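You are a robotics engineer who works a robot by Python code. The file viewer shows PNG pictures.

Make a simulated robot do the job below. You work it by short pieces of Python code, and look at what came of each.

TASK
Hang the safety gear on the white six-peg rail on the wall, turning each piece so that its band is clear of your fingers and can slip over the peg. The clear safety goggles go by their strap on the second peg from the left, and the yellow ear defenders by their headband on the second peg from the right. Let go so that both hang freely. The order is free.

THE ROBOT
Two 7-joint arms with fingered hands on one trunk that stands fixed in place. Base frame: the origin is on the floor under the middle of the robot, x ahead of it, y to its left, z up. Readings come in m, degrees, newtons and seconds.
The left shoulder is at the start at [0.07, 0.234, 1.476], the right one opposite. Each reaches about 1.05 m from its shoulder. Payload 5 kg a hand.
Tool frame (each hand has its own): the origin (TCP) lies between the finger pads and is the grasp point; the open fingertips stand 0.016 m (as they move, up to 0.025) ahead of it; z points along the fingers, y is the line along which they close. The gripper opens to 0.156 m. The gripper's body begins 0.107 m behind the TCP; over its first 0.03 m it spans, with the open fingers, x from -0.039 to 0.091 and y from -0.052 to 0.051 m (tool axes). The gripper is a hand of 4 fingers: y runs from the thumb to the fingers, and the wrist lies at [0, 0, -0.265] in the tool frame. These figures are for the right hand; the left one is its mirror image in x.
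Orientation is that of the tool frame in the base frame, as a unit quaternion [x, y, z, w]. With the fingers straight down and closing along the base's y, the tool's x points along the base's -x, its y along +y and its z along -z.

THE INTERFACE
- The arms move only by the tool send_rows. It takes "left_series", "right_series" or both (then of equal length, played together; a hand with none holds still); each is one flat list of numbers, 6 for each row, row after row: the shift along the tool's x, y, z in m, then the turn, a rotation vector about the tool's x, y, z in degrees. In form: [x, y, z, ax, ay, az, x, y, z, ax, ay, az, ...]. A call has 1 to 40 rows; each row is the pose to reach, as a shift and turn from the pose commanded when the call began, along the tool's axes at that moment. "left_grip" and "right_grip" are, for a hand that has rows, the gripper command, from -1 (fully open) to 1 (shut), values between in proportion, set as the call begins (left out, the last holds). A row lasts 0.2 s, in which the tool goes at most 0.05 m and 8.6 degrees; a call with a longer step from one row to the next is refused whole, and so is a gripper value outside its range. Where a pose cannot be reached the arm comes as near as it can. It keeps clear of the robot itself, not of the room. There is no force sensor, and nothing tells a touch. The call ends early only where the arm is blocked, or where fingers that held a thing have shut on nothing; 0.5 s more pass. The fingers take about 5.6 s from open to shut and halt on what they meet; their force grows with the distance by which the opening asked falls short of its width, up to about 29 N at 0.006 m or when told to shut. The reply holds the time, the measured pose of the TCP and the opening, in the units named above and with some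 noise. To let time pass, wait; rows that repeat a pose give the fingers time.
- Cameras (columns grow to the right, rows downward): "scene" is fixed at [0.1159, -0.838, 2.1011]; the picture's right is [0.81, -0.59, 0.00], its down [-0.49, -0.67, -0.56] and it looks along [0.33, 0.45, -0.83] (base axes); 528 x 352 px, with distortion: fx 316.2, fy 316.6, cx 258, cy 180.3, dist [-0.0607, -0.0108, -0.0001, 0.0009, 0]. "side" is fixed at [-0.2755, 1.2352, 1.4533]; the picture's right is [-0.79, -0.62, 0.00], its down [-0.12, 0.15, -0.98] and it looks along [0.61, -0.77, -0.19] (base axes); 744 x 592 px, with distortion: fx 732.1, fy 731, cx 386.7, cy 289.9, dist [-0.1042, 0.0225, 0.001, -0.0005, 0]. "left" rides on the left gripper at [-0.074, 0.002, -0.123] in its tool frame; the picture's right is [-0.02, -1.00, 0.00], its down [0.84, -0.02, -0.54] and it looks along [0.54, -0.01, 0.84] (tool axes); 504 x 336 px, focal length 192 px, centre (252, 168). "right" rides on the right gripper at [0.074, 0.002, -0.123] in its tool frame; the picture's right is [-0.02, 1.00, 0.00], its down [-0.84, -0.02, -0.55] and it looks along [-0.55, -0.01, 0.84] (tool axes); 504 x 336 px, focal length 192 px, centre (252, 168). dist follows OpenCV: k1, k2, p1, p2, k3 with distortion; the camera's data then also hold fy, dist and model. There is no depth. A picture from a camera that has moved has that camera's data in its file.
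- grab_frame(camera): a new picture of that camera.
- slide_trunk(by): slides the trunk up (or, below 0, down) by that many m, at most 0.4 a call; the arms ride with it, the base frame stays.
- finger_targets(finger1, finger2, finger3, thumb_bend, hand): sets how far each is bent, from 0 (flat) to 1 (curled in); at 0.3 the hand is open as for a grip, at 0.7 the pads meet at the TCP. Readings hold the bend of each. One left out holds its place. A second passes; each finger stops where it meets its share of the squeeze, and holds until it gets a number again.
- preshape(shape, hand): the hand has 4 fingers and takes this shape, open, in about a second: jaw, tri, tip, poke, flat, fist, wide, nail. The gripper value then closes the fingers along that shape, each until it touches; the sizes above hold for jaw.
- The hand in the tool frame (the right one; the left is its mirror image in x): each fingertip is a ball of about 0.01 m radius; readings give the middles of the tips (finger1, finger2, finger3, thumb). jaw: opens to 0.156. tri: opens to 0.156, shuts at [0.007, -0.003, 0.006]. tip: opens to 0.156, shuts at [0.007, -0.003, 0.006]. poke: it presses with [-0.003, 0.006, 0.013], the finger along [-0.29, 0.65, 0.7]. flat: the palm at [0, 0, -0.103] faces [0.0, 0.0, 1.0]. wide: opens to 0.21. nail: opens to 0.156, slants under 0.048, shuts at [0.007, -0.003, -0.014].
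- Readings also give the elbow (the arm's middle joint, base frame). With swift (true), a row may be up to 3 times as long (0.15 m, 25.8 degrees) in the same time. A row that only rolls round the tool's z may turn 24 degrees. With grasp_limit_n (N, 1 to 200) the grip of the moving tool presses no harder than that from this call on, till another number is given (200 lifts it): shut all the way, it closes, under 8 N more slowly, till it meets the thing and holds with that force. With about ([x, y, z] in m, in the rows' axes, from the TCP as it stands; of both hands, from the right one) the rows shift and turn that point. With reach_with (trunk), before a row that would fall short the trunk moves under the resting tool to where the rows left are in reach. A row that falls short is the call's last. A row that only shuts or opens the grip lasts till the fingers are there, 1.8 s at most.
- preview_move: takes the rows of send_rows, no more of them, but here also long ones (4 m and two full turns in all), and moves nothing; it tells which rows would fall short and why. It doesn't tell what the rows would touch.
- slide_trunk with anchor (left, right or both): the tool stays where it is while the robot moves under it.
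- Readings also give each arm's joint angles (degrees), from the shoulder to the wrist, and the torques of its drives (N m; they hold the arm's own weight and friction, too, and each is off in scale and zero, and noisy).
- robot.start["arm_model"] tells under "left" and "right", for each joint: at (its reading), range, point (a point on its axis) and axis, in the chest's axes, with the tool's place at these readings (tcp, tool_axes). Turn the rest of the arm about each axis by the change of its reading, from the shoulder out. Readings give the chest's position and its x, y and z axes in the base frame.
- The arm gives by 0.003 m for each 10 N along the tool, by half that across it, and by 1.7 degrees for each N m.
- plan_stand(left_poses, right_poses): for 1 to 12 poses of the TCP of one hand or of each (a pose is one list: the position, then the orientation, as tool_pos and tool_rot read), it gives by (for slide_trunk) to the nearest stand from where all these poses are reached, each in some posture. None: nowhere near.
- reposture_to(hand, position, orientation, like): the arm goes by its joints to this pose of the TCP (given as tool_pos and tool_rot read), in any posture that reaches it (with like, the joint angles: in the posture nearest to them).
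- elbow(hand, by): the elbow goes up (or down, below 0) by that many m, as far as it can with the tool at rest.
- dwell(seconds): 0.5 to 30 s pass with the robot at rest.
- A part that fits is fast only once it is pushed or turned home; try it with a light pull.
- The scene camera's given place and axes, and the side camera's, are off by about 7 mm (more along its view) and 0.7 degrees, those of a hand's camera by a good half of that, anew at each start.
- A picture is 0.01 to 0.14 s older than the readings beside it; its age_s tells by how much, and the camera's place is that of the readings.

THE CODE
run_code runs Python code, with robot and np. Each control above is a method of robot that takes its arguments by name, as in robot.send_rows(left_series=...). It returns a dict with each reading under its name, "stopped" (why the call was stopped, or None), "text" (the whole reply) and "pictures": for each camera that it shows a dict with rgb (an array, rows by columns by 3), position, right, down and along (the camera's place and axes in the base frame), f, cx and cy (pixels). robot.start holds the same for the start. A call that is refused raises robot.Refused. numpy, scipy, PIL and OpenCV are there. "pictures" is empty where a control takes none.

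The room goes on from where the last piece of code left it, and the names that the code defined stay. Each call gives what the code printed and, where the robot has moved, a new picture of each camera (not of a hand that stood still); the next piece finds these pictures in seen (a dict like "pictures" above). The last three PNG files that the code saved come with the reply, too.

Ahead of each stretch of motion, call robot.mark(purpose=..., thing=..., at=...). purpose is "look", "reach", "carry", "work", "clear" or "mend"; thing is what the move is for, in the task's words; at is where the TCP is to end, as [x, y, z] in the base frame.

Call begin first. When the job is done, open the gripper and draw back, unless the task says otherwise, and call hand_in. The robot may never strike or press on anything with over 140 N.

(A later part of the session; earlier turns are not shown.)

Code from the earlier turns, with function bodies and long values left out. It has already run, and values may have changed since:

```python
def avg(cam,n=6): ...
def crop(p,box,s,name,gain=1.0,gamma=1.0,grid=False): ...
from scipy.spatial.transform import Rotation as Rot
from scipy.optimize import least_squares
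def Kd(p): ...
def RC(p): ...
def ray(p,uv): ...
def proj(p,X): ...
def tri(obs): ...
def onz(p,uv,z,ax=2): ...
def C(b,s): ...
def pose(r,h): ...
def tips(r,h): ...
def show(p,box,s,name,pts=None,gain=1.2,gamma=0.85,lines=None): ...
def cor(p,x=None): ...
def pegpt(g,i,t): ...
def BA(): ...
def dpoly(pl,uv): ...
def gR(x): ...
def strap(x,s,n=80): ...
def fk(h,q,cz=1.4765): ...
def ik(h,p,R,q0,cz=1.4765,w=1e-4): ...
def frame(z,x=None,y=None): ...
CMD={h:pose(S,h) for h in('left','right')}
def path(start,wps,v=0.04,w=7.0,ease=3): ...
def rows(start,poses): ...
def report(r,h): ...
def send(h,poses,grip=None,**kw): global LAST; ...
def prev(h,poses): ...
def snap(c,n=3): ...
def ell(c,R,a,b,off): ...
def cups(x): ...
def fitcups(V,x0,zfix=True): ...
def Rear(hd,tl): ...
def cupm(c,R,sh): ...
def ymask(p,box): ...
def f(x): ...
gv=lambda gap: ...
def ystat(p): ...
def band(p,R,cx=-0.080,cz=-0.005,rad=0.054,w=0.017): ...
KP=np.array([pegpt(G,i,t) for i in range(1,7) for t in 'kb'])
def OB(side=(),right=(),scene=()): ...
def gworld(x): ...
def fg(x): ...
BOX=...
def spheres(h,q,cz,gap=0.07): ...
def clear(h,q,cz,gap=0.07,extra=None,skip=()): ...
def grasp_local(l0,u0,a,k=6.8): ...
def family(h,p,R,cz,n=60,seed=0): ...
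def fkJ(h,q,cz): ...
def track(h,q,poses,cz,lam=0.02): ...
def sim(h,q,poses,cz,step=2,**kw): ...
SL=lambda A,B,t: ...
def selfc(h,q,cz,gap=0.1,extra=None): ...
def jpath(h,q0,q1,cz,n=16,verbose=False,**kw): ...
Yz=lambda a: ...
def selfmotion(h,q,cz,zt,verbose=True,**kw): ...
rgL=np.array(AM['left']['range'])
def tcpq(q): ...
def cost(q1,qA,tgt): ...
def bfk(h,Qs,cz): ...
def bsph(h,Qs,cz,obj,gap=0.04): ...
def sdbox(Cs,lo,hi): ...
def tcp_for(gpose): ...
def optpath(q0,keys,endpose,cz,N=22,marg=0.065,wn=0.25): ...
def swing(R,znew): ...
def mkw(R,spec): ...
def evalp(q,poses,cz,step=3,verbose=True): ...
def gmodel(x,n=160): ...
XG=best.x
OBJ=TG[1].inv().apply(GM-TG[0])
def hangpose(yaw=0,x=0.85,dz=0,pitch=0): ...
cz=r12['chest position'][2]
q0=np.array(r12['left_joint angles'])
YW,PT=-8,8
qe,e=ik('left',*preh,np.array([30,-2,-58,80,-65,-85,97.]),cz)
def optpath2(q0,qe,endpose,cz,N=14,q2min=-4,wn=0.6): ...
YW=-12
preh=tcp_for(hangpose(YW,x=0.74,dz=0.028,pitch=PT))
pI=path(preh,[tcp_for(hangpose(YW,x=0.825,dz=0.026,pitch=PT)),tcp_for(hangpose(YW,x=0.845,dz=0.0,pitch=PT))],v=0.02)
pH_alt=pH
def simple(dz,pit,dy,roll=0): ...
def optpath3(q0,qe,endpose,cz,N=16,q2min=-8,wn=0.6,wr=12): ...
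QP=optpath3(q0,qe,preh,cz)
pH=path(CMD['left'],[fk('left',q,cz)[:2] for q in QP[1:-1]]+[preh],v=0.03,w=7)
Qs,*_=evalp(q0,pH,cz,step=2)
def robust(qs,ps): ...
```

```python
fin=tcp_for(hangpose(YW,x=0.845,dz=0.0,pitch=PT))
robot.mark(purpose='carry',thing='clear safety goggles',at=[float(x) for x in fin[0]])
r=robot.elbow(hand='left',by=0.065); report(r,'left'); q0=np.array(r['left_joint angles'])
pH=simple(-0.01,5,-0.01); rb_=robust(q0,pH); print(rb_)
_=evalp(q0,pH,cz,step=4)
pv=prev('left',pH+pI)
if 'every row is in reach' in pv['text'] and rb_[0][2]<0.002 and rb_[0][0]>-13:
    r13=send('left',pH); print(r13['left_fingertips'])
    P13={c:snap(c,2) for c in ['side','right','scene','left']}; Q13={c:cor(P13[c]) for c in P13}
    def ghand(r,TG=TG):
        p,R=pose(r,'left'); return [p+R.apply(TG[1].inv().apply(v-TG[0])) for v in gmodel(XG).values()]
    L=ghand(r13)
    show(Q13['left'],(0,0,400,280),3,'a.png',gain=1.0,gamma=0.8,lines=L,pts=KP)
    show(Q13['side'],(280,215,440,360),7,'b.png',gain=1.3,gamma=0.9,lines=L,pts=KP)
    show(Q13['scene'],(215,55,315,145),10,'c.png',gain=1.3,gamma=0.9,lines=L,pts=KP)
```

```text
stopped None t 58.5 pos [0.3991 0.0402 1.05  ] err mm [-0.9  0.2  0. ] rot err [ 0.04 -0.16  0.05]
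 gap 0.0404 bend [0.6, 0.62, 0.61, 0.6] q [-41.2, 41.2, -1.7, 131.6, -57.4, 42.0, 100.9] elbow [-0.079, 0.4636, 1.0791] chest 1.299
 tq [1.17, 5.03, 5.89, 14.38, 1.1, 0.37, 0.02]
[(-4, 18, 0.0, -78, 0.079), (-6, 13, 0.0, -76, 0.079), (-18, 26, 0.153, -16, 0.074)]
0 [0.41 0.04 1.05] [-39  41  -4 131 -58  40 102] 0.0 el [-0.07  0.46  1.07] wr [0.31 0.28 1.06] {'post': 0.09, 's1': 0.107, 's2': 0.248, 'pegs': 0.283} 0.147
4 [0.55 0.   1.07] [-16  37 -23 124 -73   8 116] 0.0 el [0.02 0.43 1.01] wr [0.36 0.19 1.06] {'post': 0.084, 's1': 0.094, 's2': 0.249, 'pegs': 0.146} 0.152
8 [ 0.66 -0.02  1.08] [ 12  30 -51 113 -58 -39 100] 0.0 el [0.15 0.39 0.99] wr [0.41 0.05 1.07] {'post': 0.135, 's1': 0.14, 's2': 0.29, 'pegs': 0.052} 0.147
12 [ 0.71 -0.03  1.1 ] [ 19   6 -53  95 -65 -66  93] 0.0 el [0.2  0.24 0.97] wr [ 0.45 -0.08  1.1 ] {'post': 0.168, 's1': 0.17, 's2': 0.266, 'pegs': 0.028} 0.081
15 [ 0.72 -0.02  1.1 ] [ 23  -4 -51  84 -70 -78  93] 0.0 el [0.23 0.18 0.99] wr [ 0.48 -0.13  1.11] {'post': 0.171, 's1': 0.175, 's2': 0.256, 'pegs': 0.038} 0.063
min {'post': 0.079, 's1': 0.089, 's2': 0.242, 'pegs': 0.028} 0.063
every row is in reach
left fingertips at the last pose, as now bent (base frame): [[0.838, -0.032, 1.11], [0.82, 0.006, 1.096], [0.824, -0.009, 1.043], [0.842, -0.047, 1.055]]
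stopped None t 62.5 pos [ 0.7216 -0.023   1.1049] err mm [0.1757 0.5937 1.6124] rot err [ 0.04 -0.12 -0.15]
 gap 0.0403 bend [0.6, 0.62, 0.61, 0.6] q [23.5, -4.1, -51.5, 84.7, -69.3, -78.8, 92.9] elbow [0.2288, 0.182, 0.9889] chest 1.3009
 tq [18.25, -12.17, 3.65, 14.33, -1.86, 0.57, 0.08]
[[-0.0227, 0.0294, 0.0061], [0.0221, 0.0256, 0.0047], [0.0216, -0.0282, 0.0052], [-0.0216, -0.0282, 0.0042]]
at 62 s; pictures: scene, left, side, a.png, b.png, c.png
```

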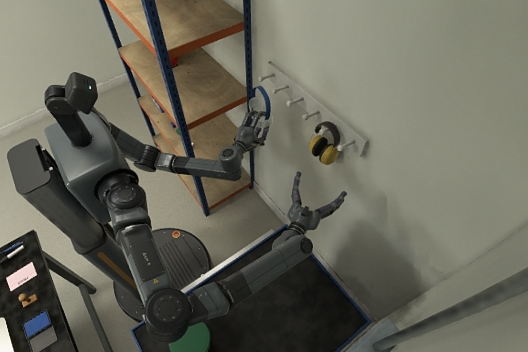

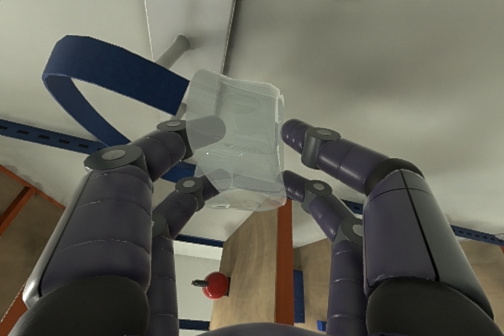

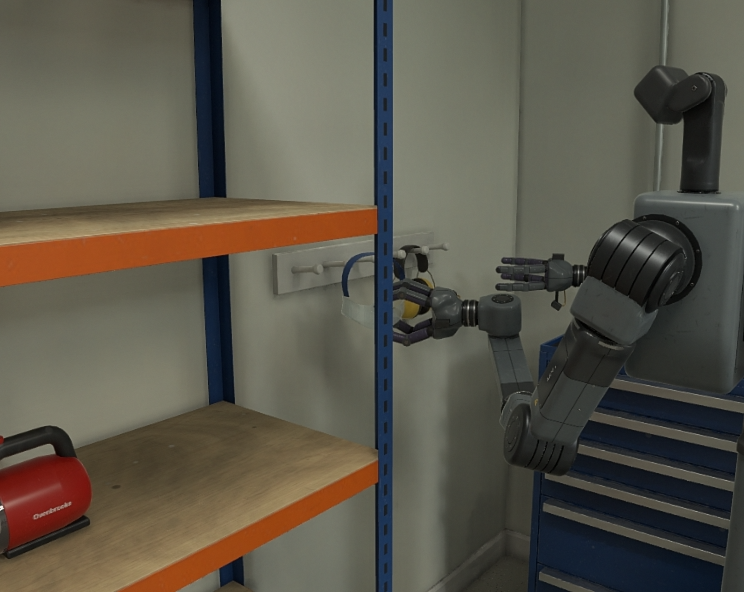

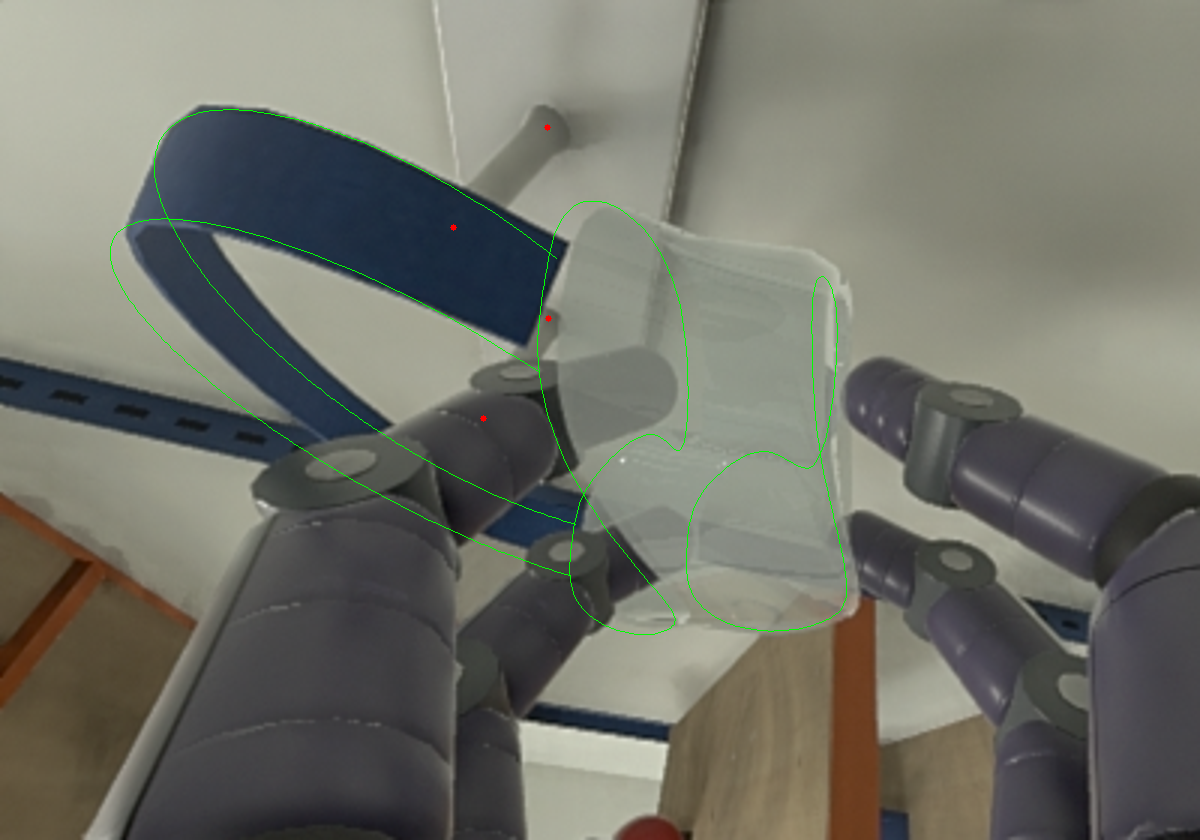

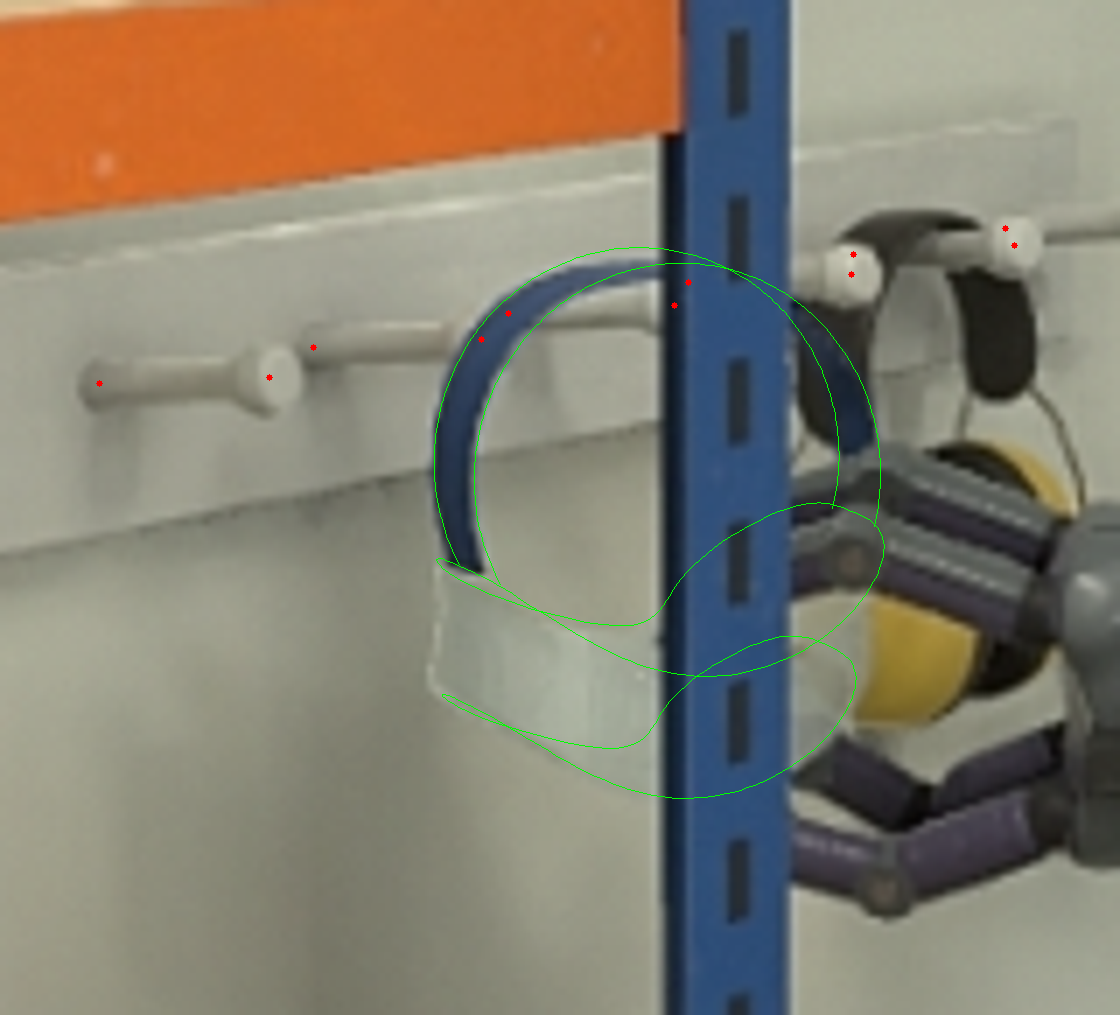

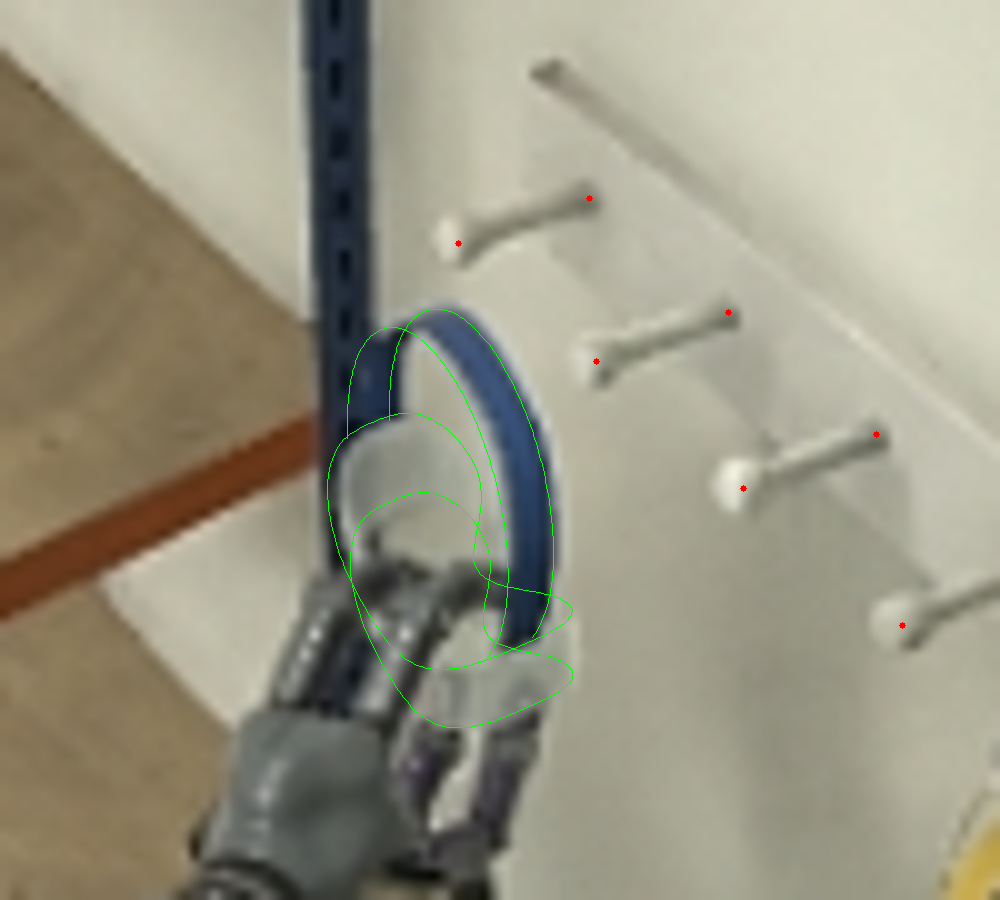

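```python
fin=tcp_for(hangpose(-7,x=0.846,dz=0.005,pitch=9))
pI=path(CMD['left'],[tcp_for(hangpose(-9,x=0.822,dz=0.031,pitch=PT)),tcp_for(hangpose(-7,x=0.844,dz=0.022,pitch=9)),fin],v=0.02)
pv=prev('left',pI)
robot.mark(purpose='carry',thing='clear safety goggles',at=[float(x) for x in fin[0]])
if 'every row is in reach' in pv['text']:
    r14=send('left',pI); print(r14['left_fingertips'])
    P14={c:snap(c,2) for c in ['side','right','scene','left']}; Q14={c:cor(P14[c]) for c in P14}
    show(Q14['left'],(0,0,400,280),3,'a.png',gain=1.0,gamma=0.8,pts=KP)
    show(Q14['side'],(280,235,400,355),8,'b.png',gain=1.3,gamma=0.9)
    show(Q14['right'],(330,10,490,130),7,'c.png',gain=1.3,gamma=0.9)
```

```text
every row is in reach
left fingertips at the last pose, as now bent (base frame): [[0.844, -0.032, 1.115], [0.822, 0.003, 1.099], [0.829, -0.011, 1.047], [0.85, -0.048, 1.06]]
stopped None t 64.7 pos [ 0.8307 -0.0254  1.0807] err mm [-1.1006  0.0192  0.6281] rot err [ 0.34 -0.04 -0.24]
 gap 0.0402 bend [0.6, 0.62, 0.61, 0.6] q [37.7, -12.2, -47.0, 55.8, -69.0, -74.7, 105.4] elbow [0.2943, 0.137, 1.0468] chest 1.301
 tq [22.01, -11.6, 3.52, 12.98, -0.93, 0.09, 0.11]
[[-0.0227, 0.0294, 0.0061], [0.0221, 0.0256, 0.0047], [0.0216, -0.0283, 0.0049], [-0.0228, -0.0271, 0.0045]]
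at 65 s; pictures: scene, left, side, a.png, b.png, c.png
```

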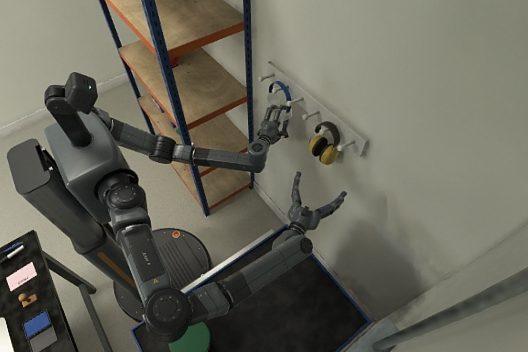

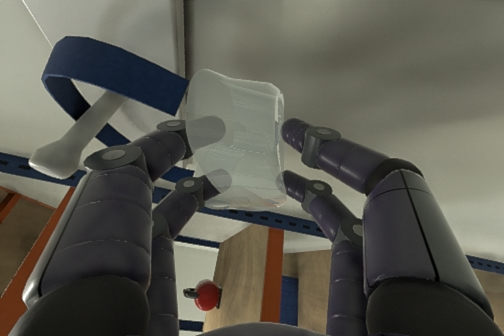

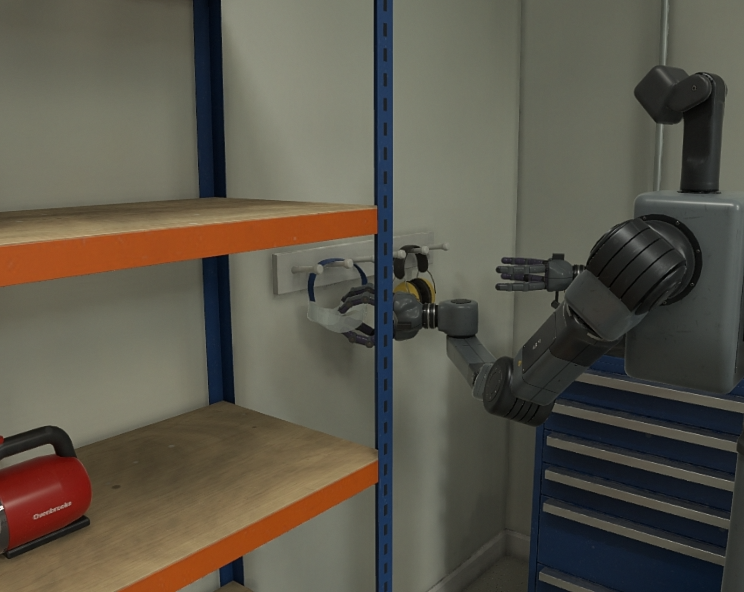

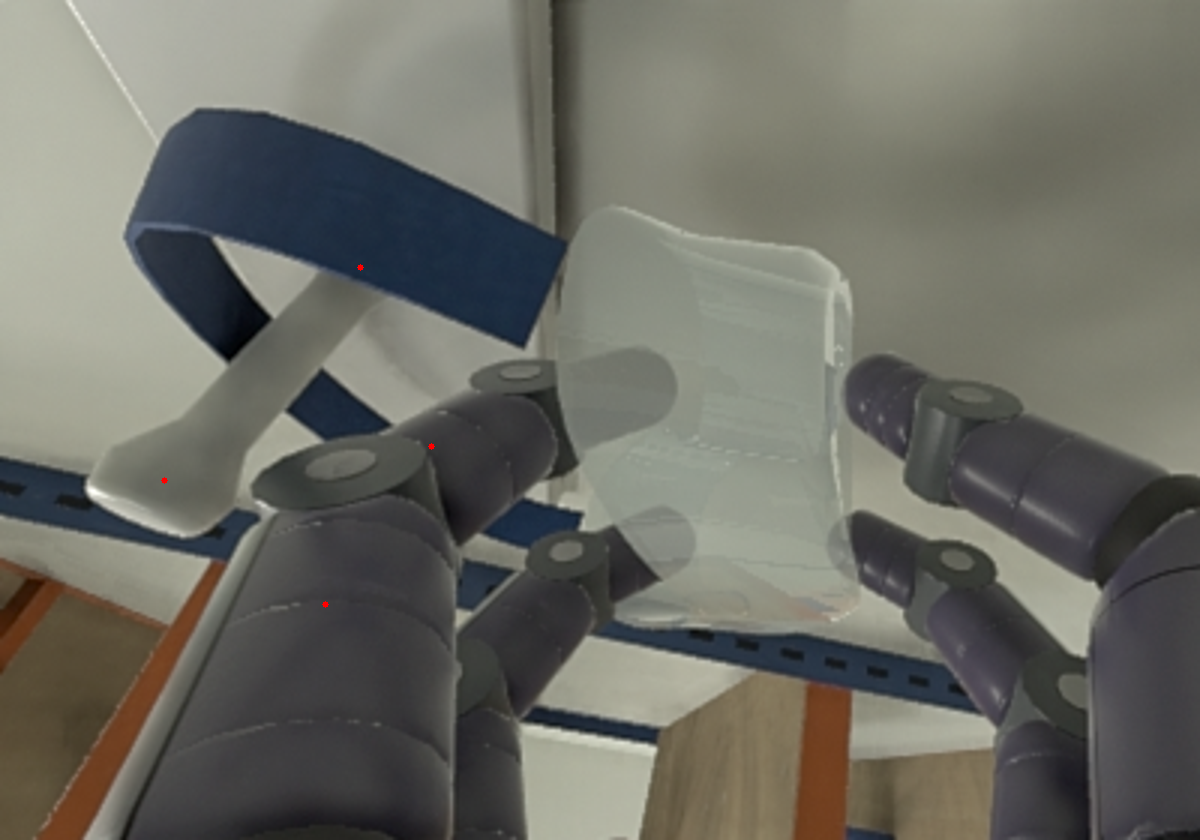

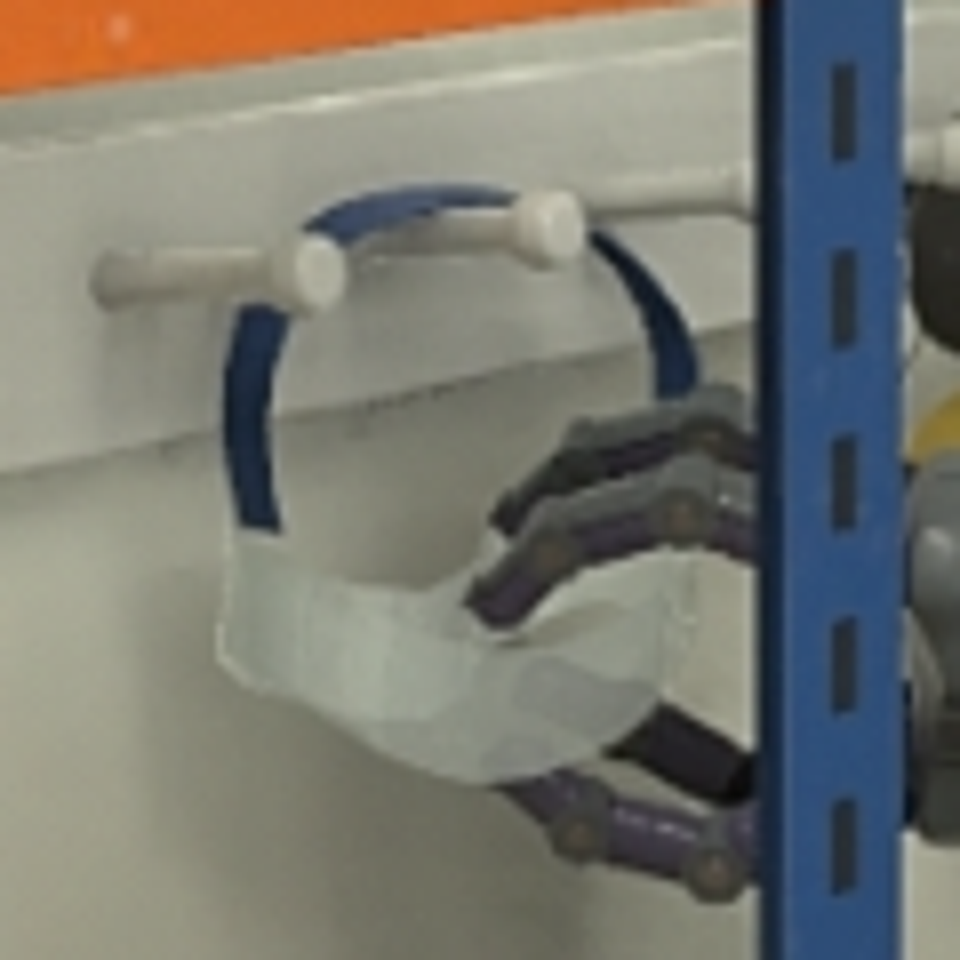

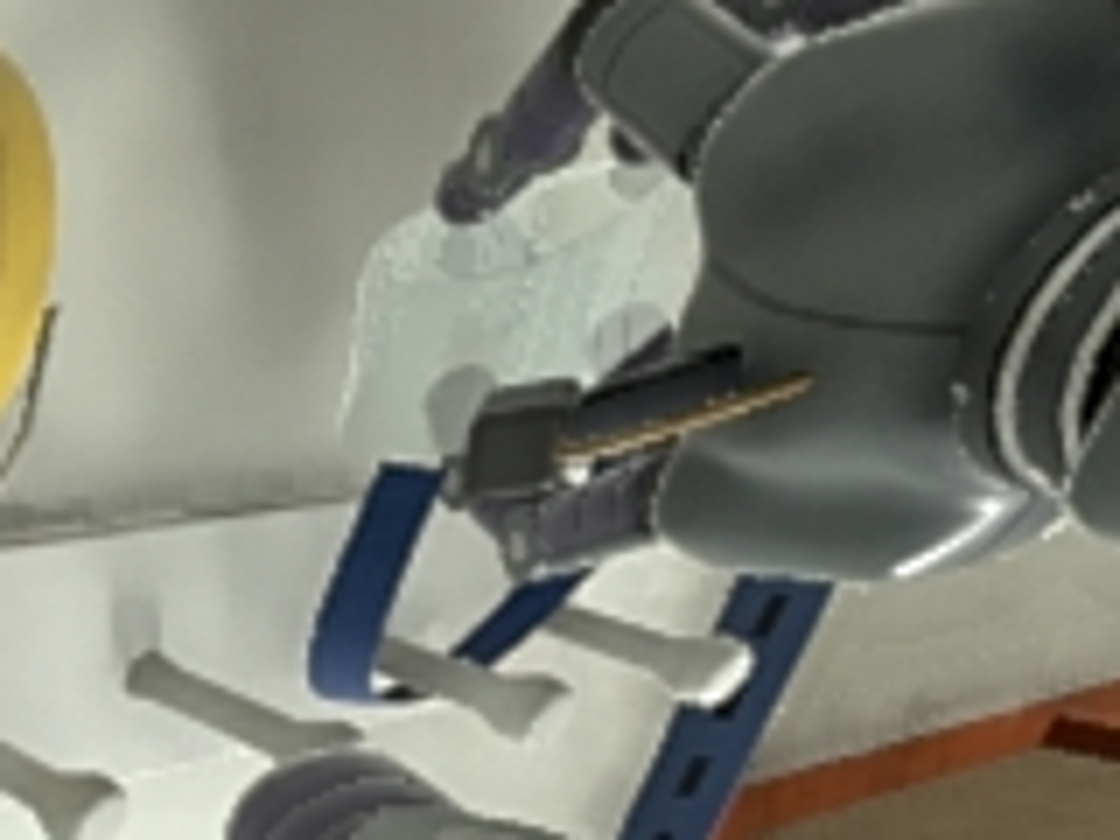

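```python
back=(fin[0]+np.array([-0.15,0.0,0.0]),Yz(-10)*fin[1])
robot.mark(purpose='clear',thing='clear safety goggles',at=[float(x) for x in back[0]])
r15=send('left',[CMD['left']],grip=gv(0.08)); print(r15['left_fingertips'])
P15={c:snap(c,1) for c in ['side','left']}; Q15={c:cor(P15[c]) for c in P15}
show(Q15['left'],(0,0,400,280),3,'a.png',gain=1.0,gamma=0.8)
show(Q15['side'],(280,235,400,355),8,'b.png',gain=1.3,gamma=0.9)
pB=path(CMD['left'],[(fin[0]+np.array([-0.07,-0.005,0.0]),fin[1]),back],v=0.025)
_=sim('left',np.array(r15['left_joint angles']),pB,cz,gap=0.08); pv=prev('left',pB)
```

```text
stopped None t 66.0 pos [ 0.8305 -0.0256  1.0799] err mm [-1.3006 -0.1808 -0.1719] rot err [ 0.15 -0.03 -0.19]
 gap 0.0792 bend [0.49, 0.5, 0.5, 0.5] q [37.6, -12.2, -47.0, 55.7, -69.0, -74.7, 105.4] elbow [0.292, 0.1357, 1.0471] chest 1.3009
 tq [24.53, -13.15, 3.88, 14.0, -1.48, 0.13, 0.13]
[[-0.0224, 0.0505, 0.0061], [0.022, 0.0488, 0.0055], [0.022, -0.0494, 0.0063], [-0.0228, -0.0495, 0.0058]]
0 [ 0.82 -0.03  1.08] [ 37 -12 -47  57 -69 -75 105] 0.0 el [0.29 0.14 1.04] [(0.024, 'knuckle', 'pegs'), (0.042, 'tip', 'wall')]
2 [ 0.79 -0.03  1.08] [ 32 -11 -49  64 -70 -78 103] 0.0 el [0.27 0.14 1.02] [(0.045, 'tip', 'pegs'), (0.078, 'tip', 'wall')]
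4 [ 0.75 -0.03  1.08] [ 27  -8 -51  73 -72 -80 100] 0.0 el [0.24 0.16 1.  ] [(0.06, 'tip', 'pegs'), (0.121, 'tip', 'wall')]
6 [ 0.7  -0.03  1.08] [ 20  -3 -53  85 -72 -78  96] 0.0 el [0.21 0.19 0.98] [(0.093, 'tip', 'pegs'), (0.167, 'tip', 'wall')]
8 [ 0.68 -0.03  1.08] [ 17   1 -54  92 -71 -76  95] 0.0 el [0.19 0.22 0.97] [(0.111, 'tip', 'pegs'), (0.188, 'elbow', 'post')]
every row is in reach
left fingertips at the last pose, as now bent (base frame): [[0.691, -0.029, 1.135], [0.676, 0.011, 1.121], [0.684, -0.016, 1.027], [0.699, -0.057, 1.04]]
at 66 s; pictures: scene, left, side, a.png, b.png
```

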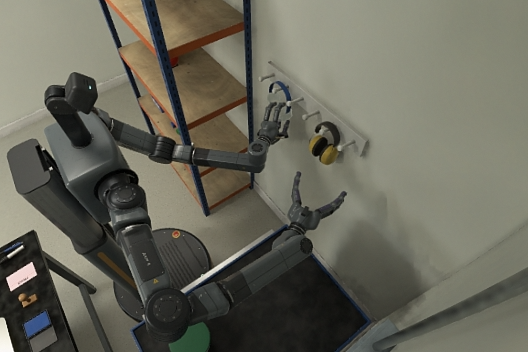

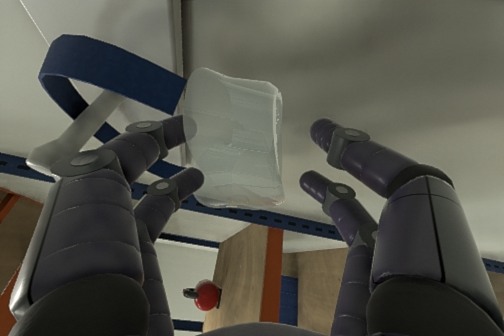

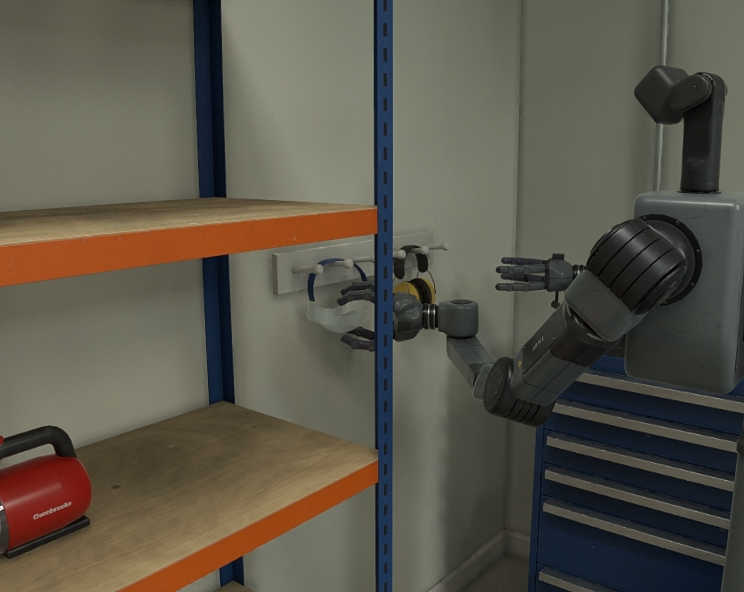

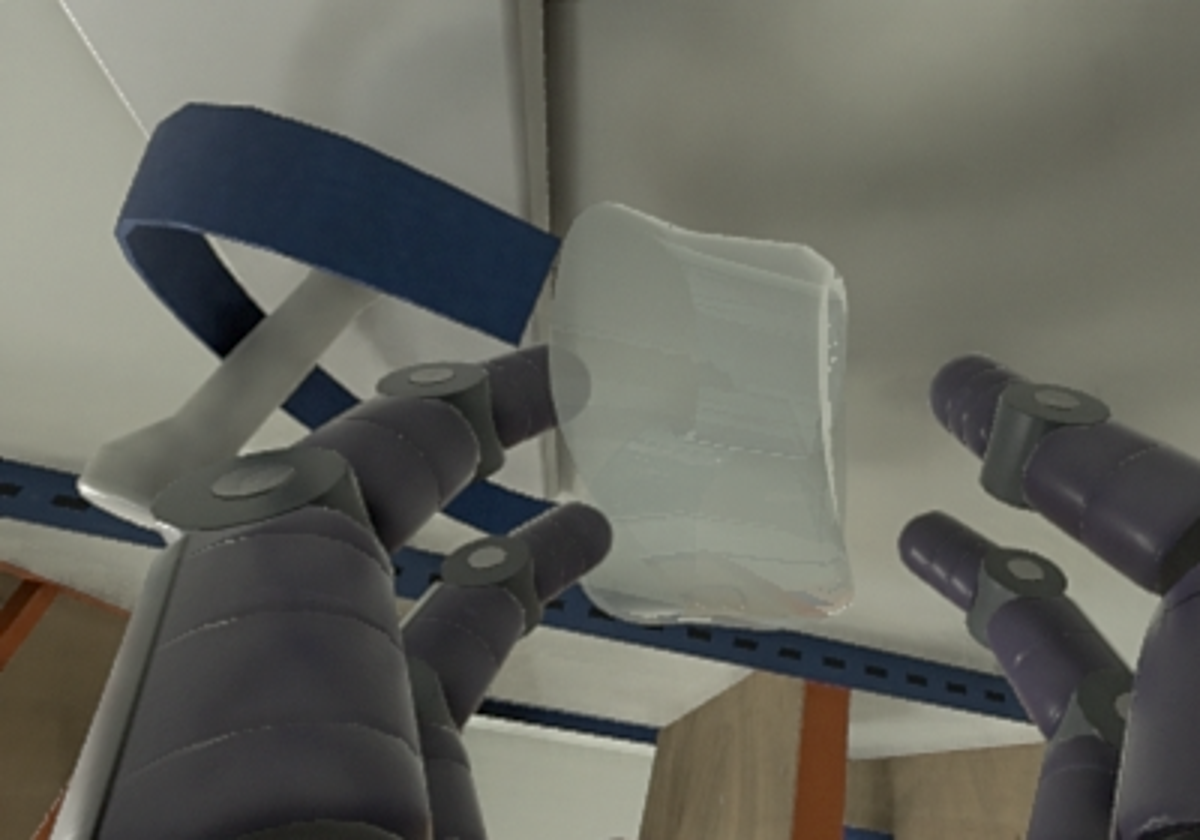

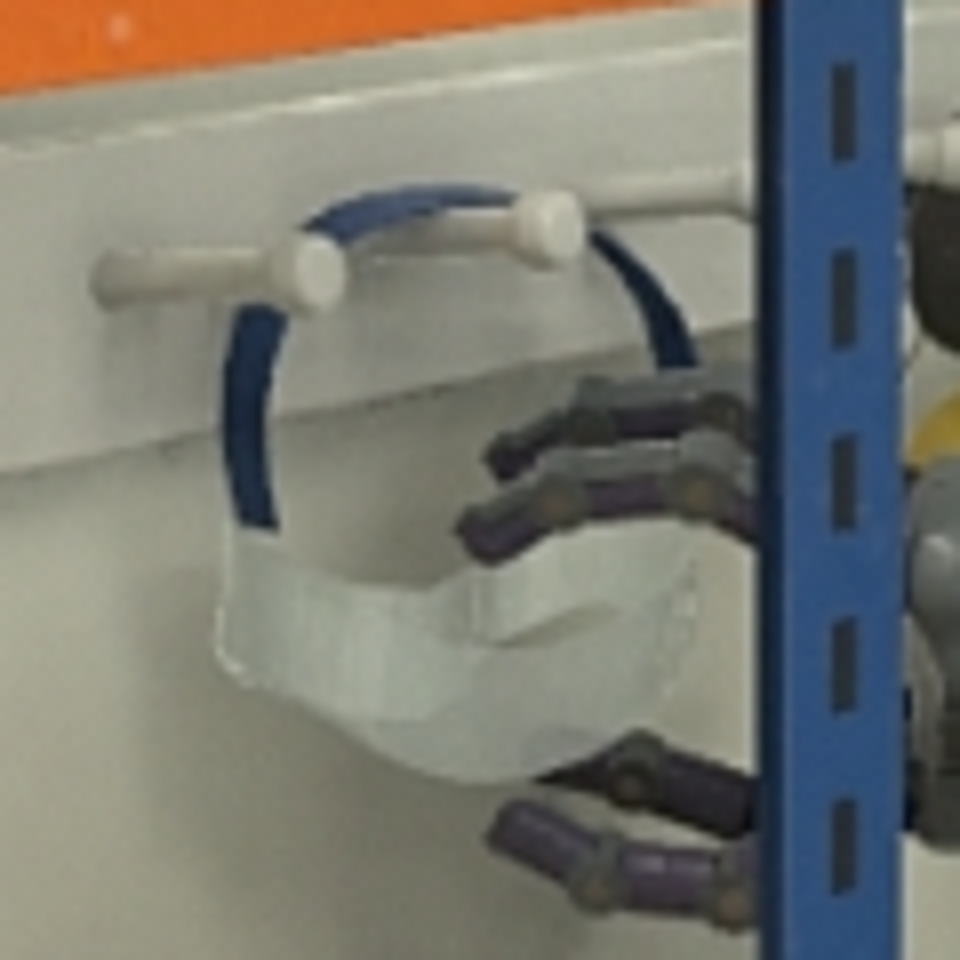

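```python
r16=send('left',pB,grip=-1.0)
P16={c:snap(c,2) for c in ['side','scene','right']}; Q16={c:cor(P16[c]) for c in P16}
show(Q16['side'],(260,215,470,355),6,'a.png',gain=1.3,gamma=0.9)
show(Q16['scene'],(235,50,385,180),7,'b.png',gain=1.3,gamma=0.9)
show(Q16['right'],(190,0,470,170),5,'c.png',gain=1.2,gamma=0.9)
```

```text
stopped None t 68.3 pos [ 0.6816 -0.0255  1.0801] err mm [-0.2006 -0.0808  0.0281] rot err [0.07 0.16 0.06]
 gap 0.1554 bend [0.3, 0.3, 0.3, 0.3] q [17.5, 1.5, -54.5, 92.5, -70.2, -76.4, 94.5] elbow [0.1947, 0.2163, 0.9709] chest 1.3011
 tq [15.44, -10.86, 3.93, 13.37, -1.6, 0.42, 0.12]
at 68 s; pictures: scene, left, side, a.png, b.png, c.png
```

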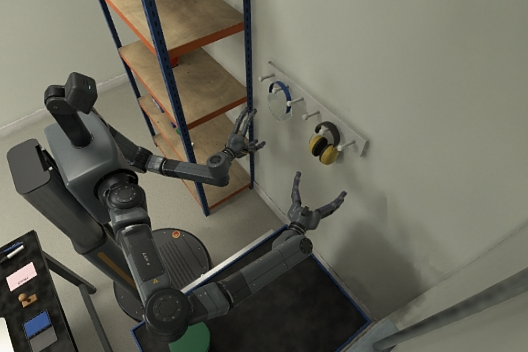

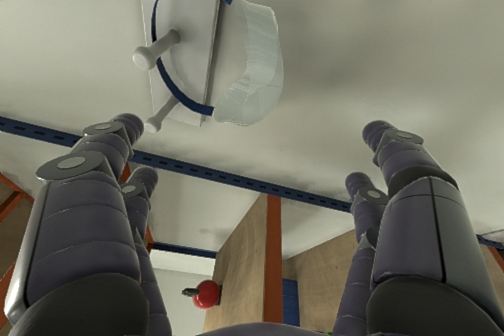

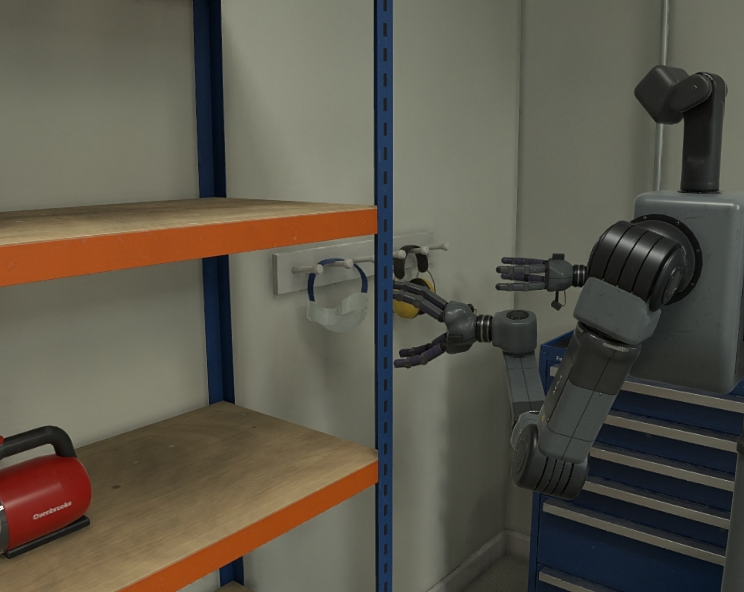

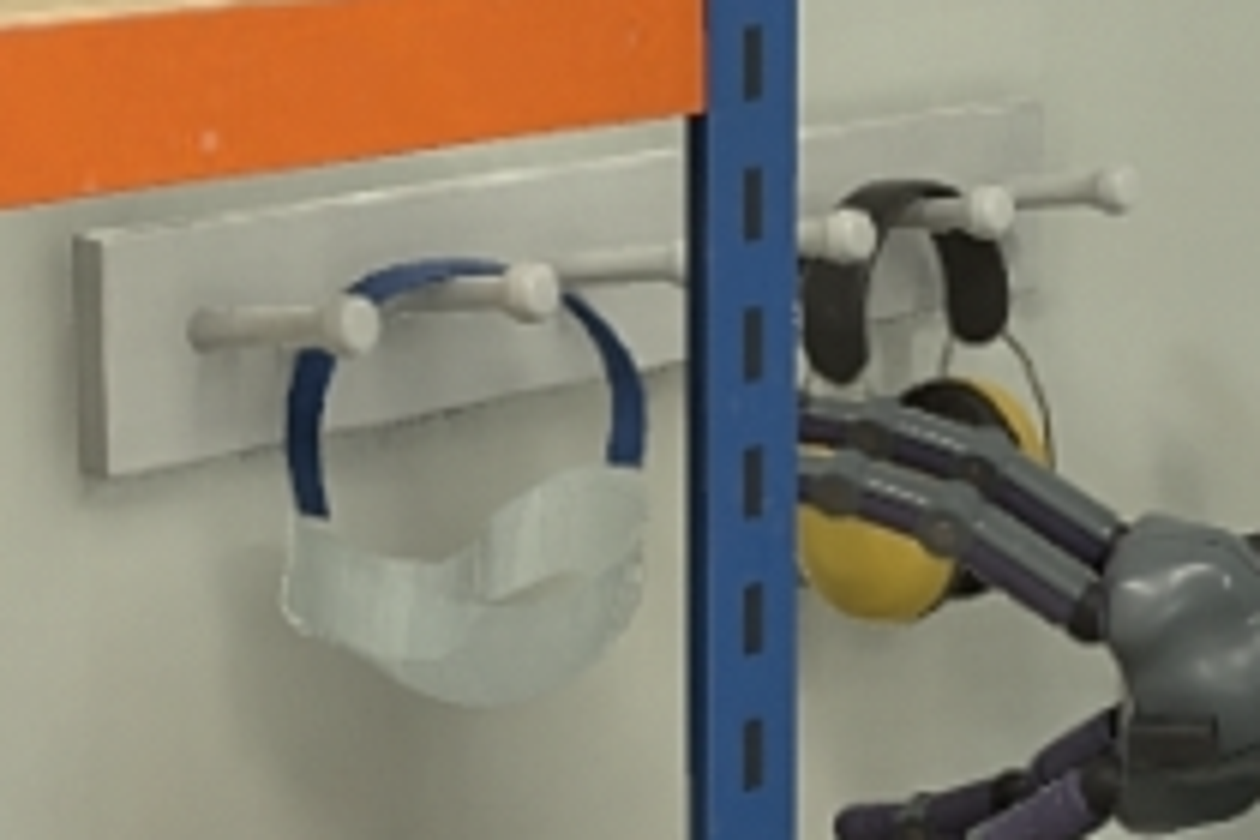

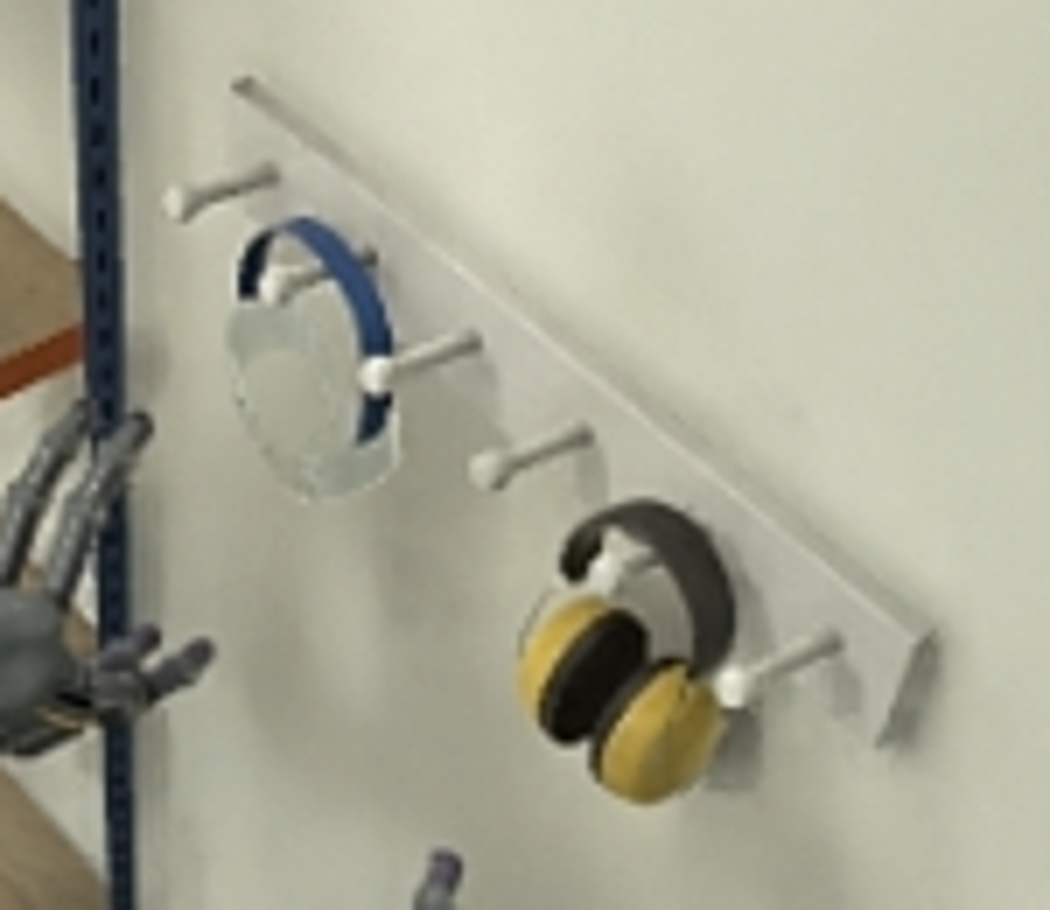

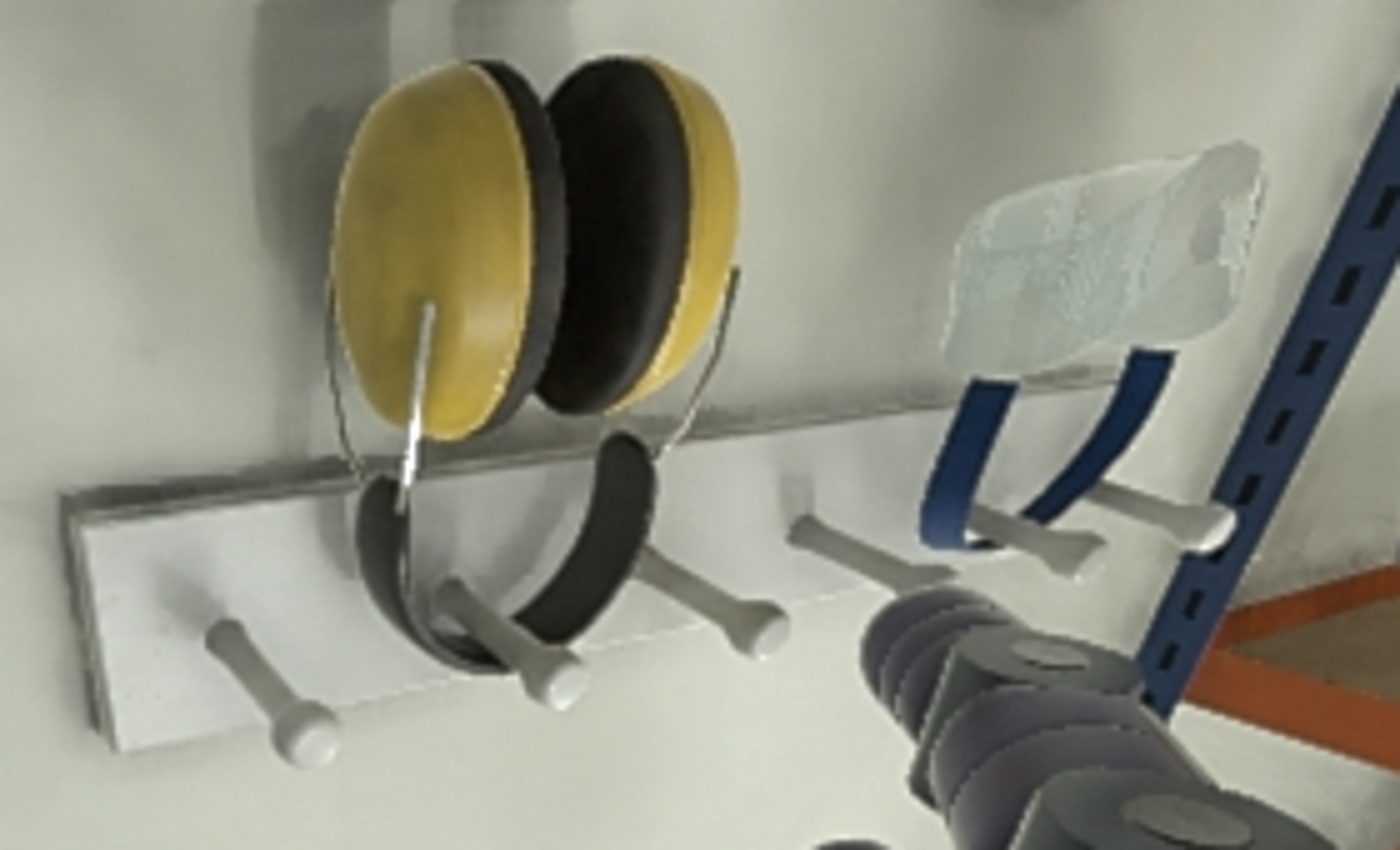

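Request:
hand_in()

```text
Handed in.
```

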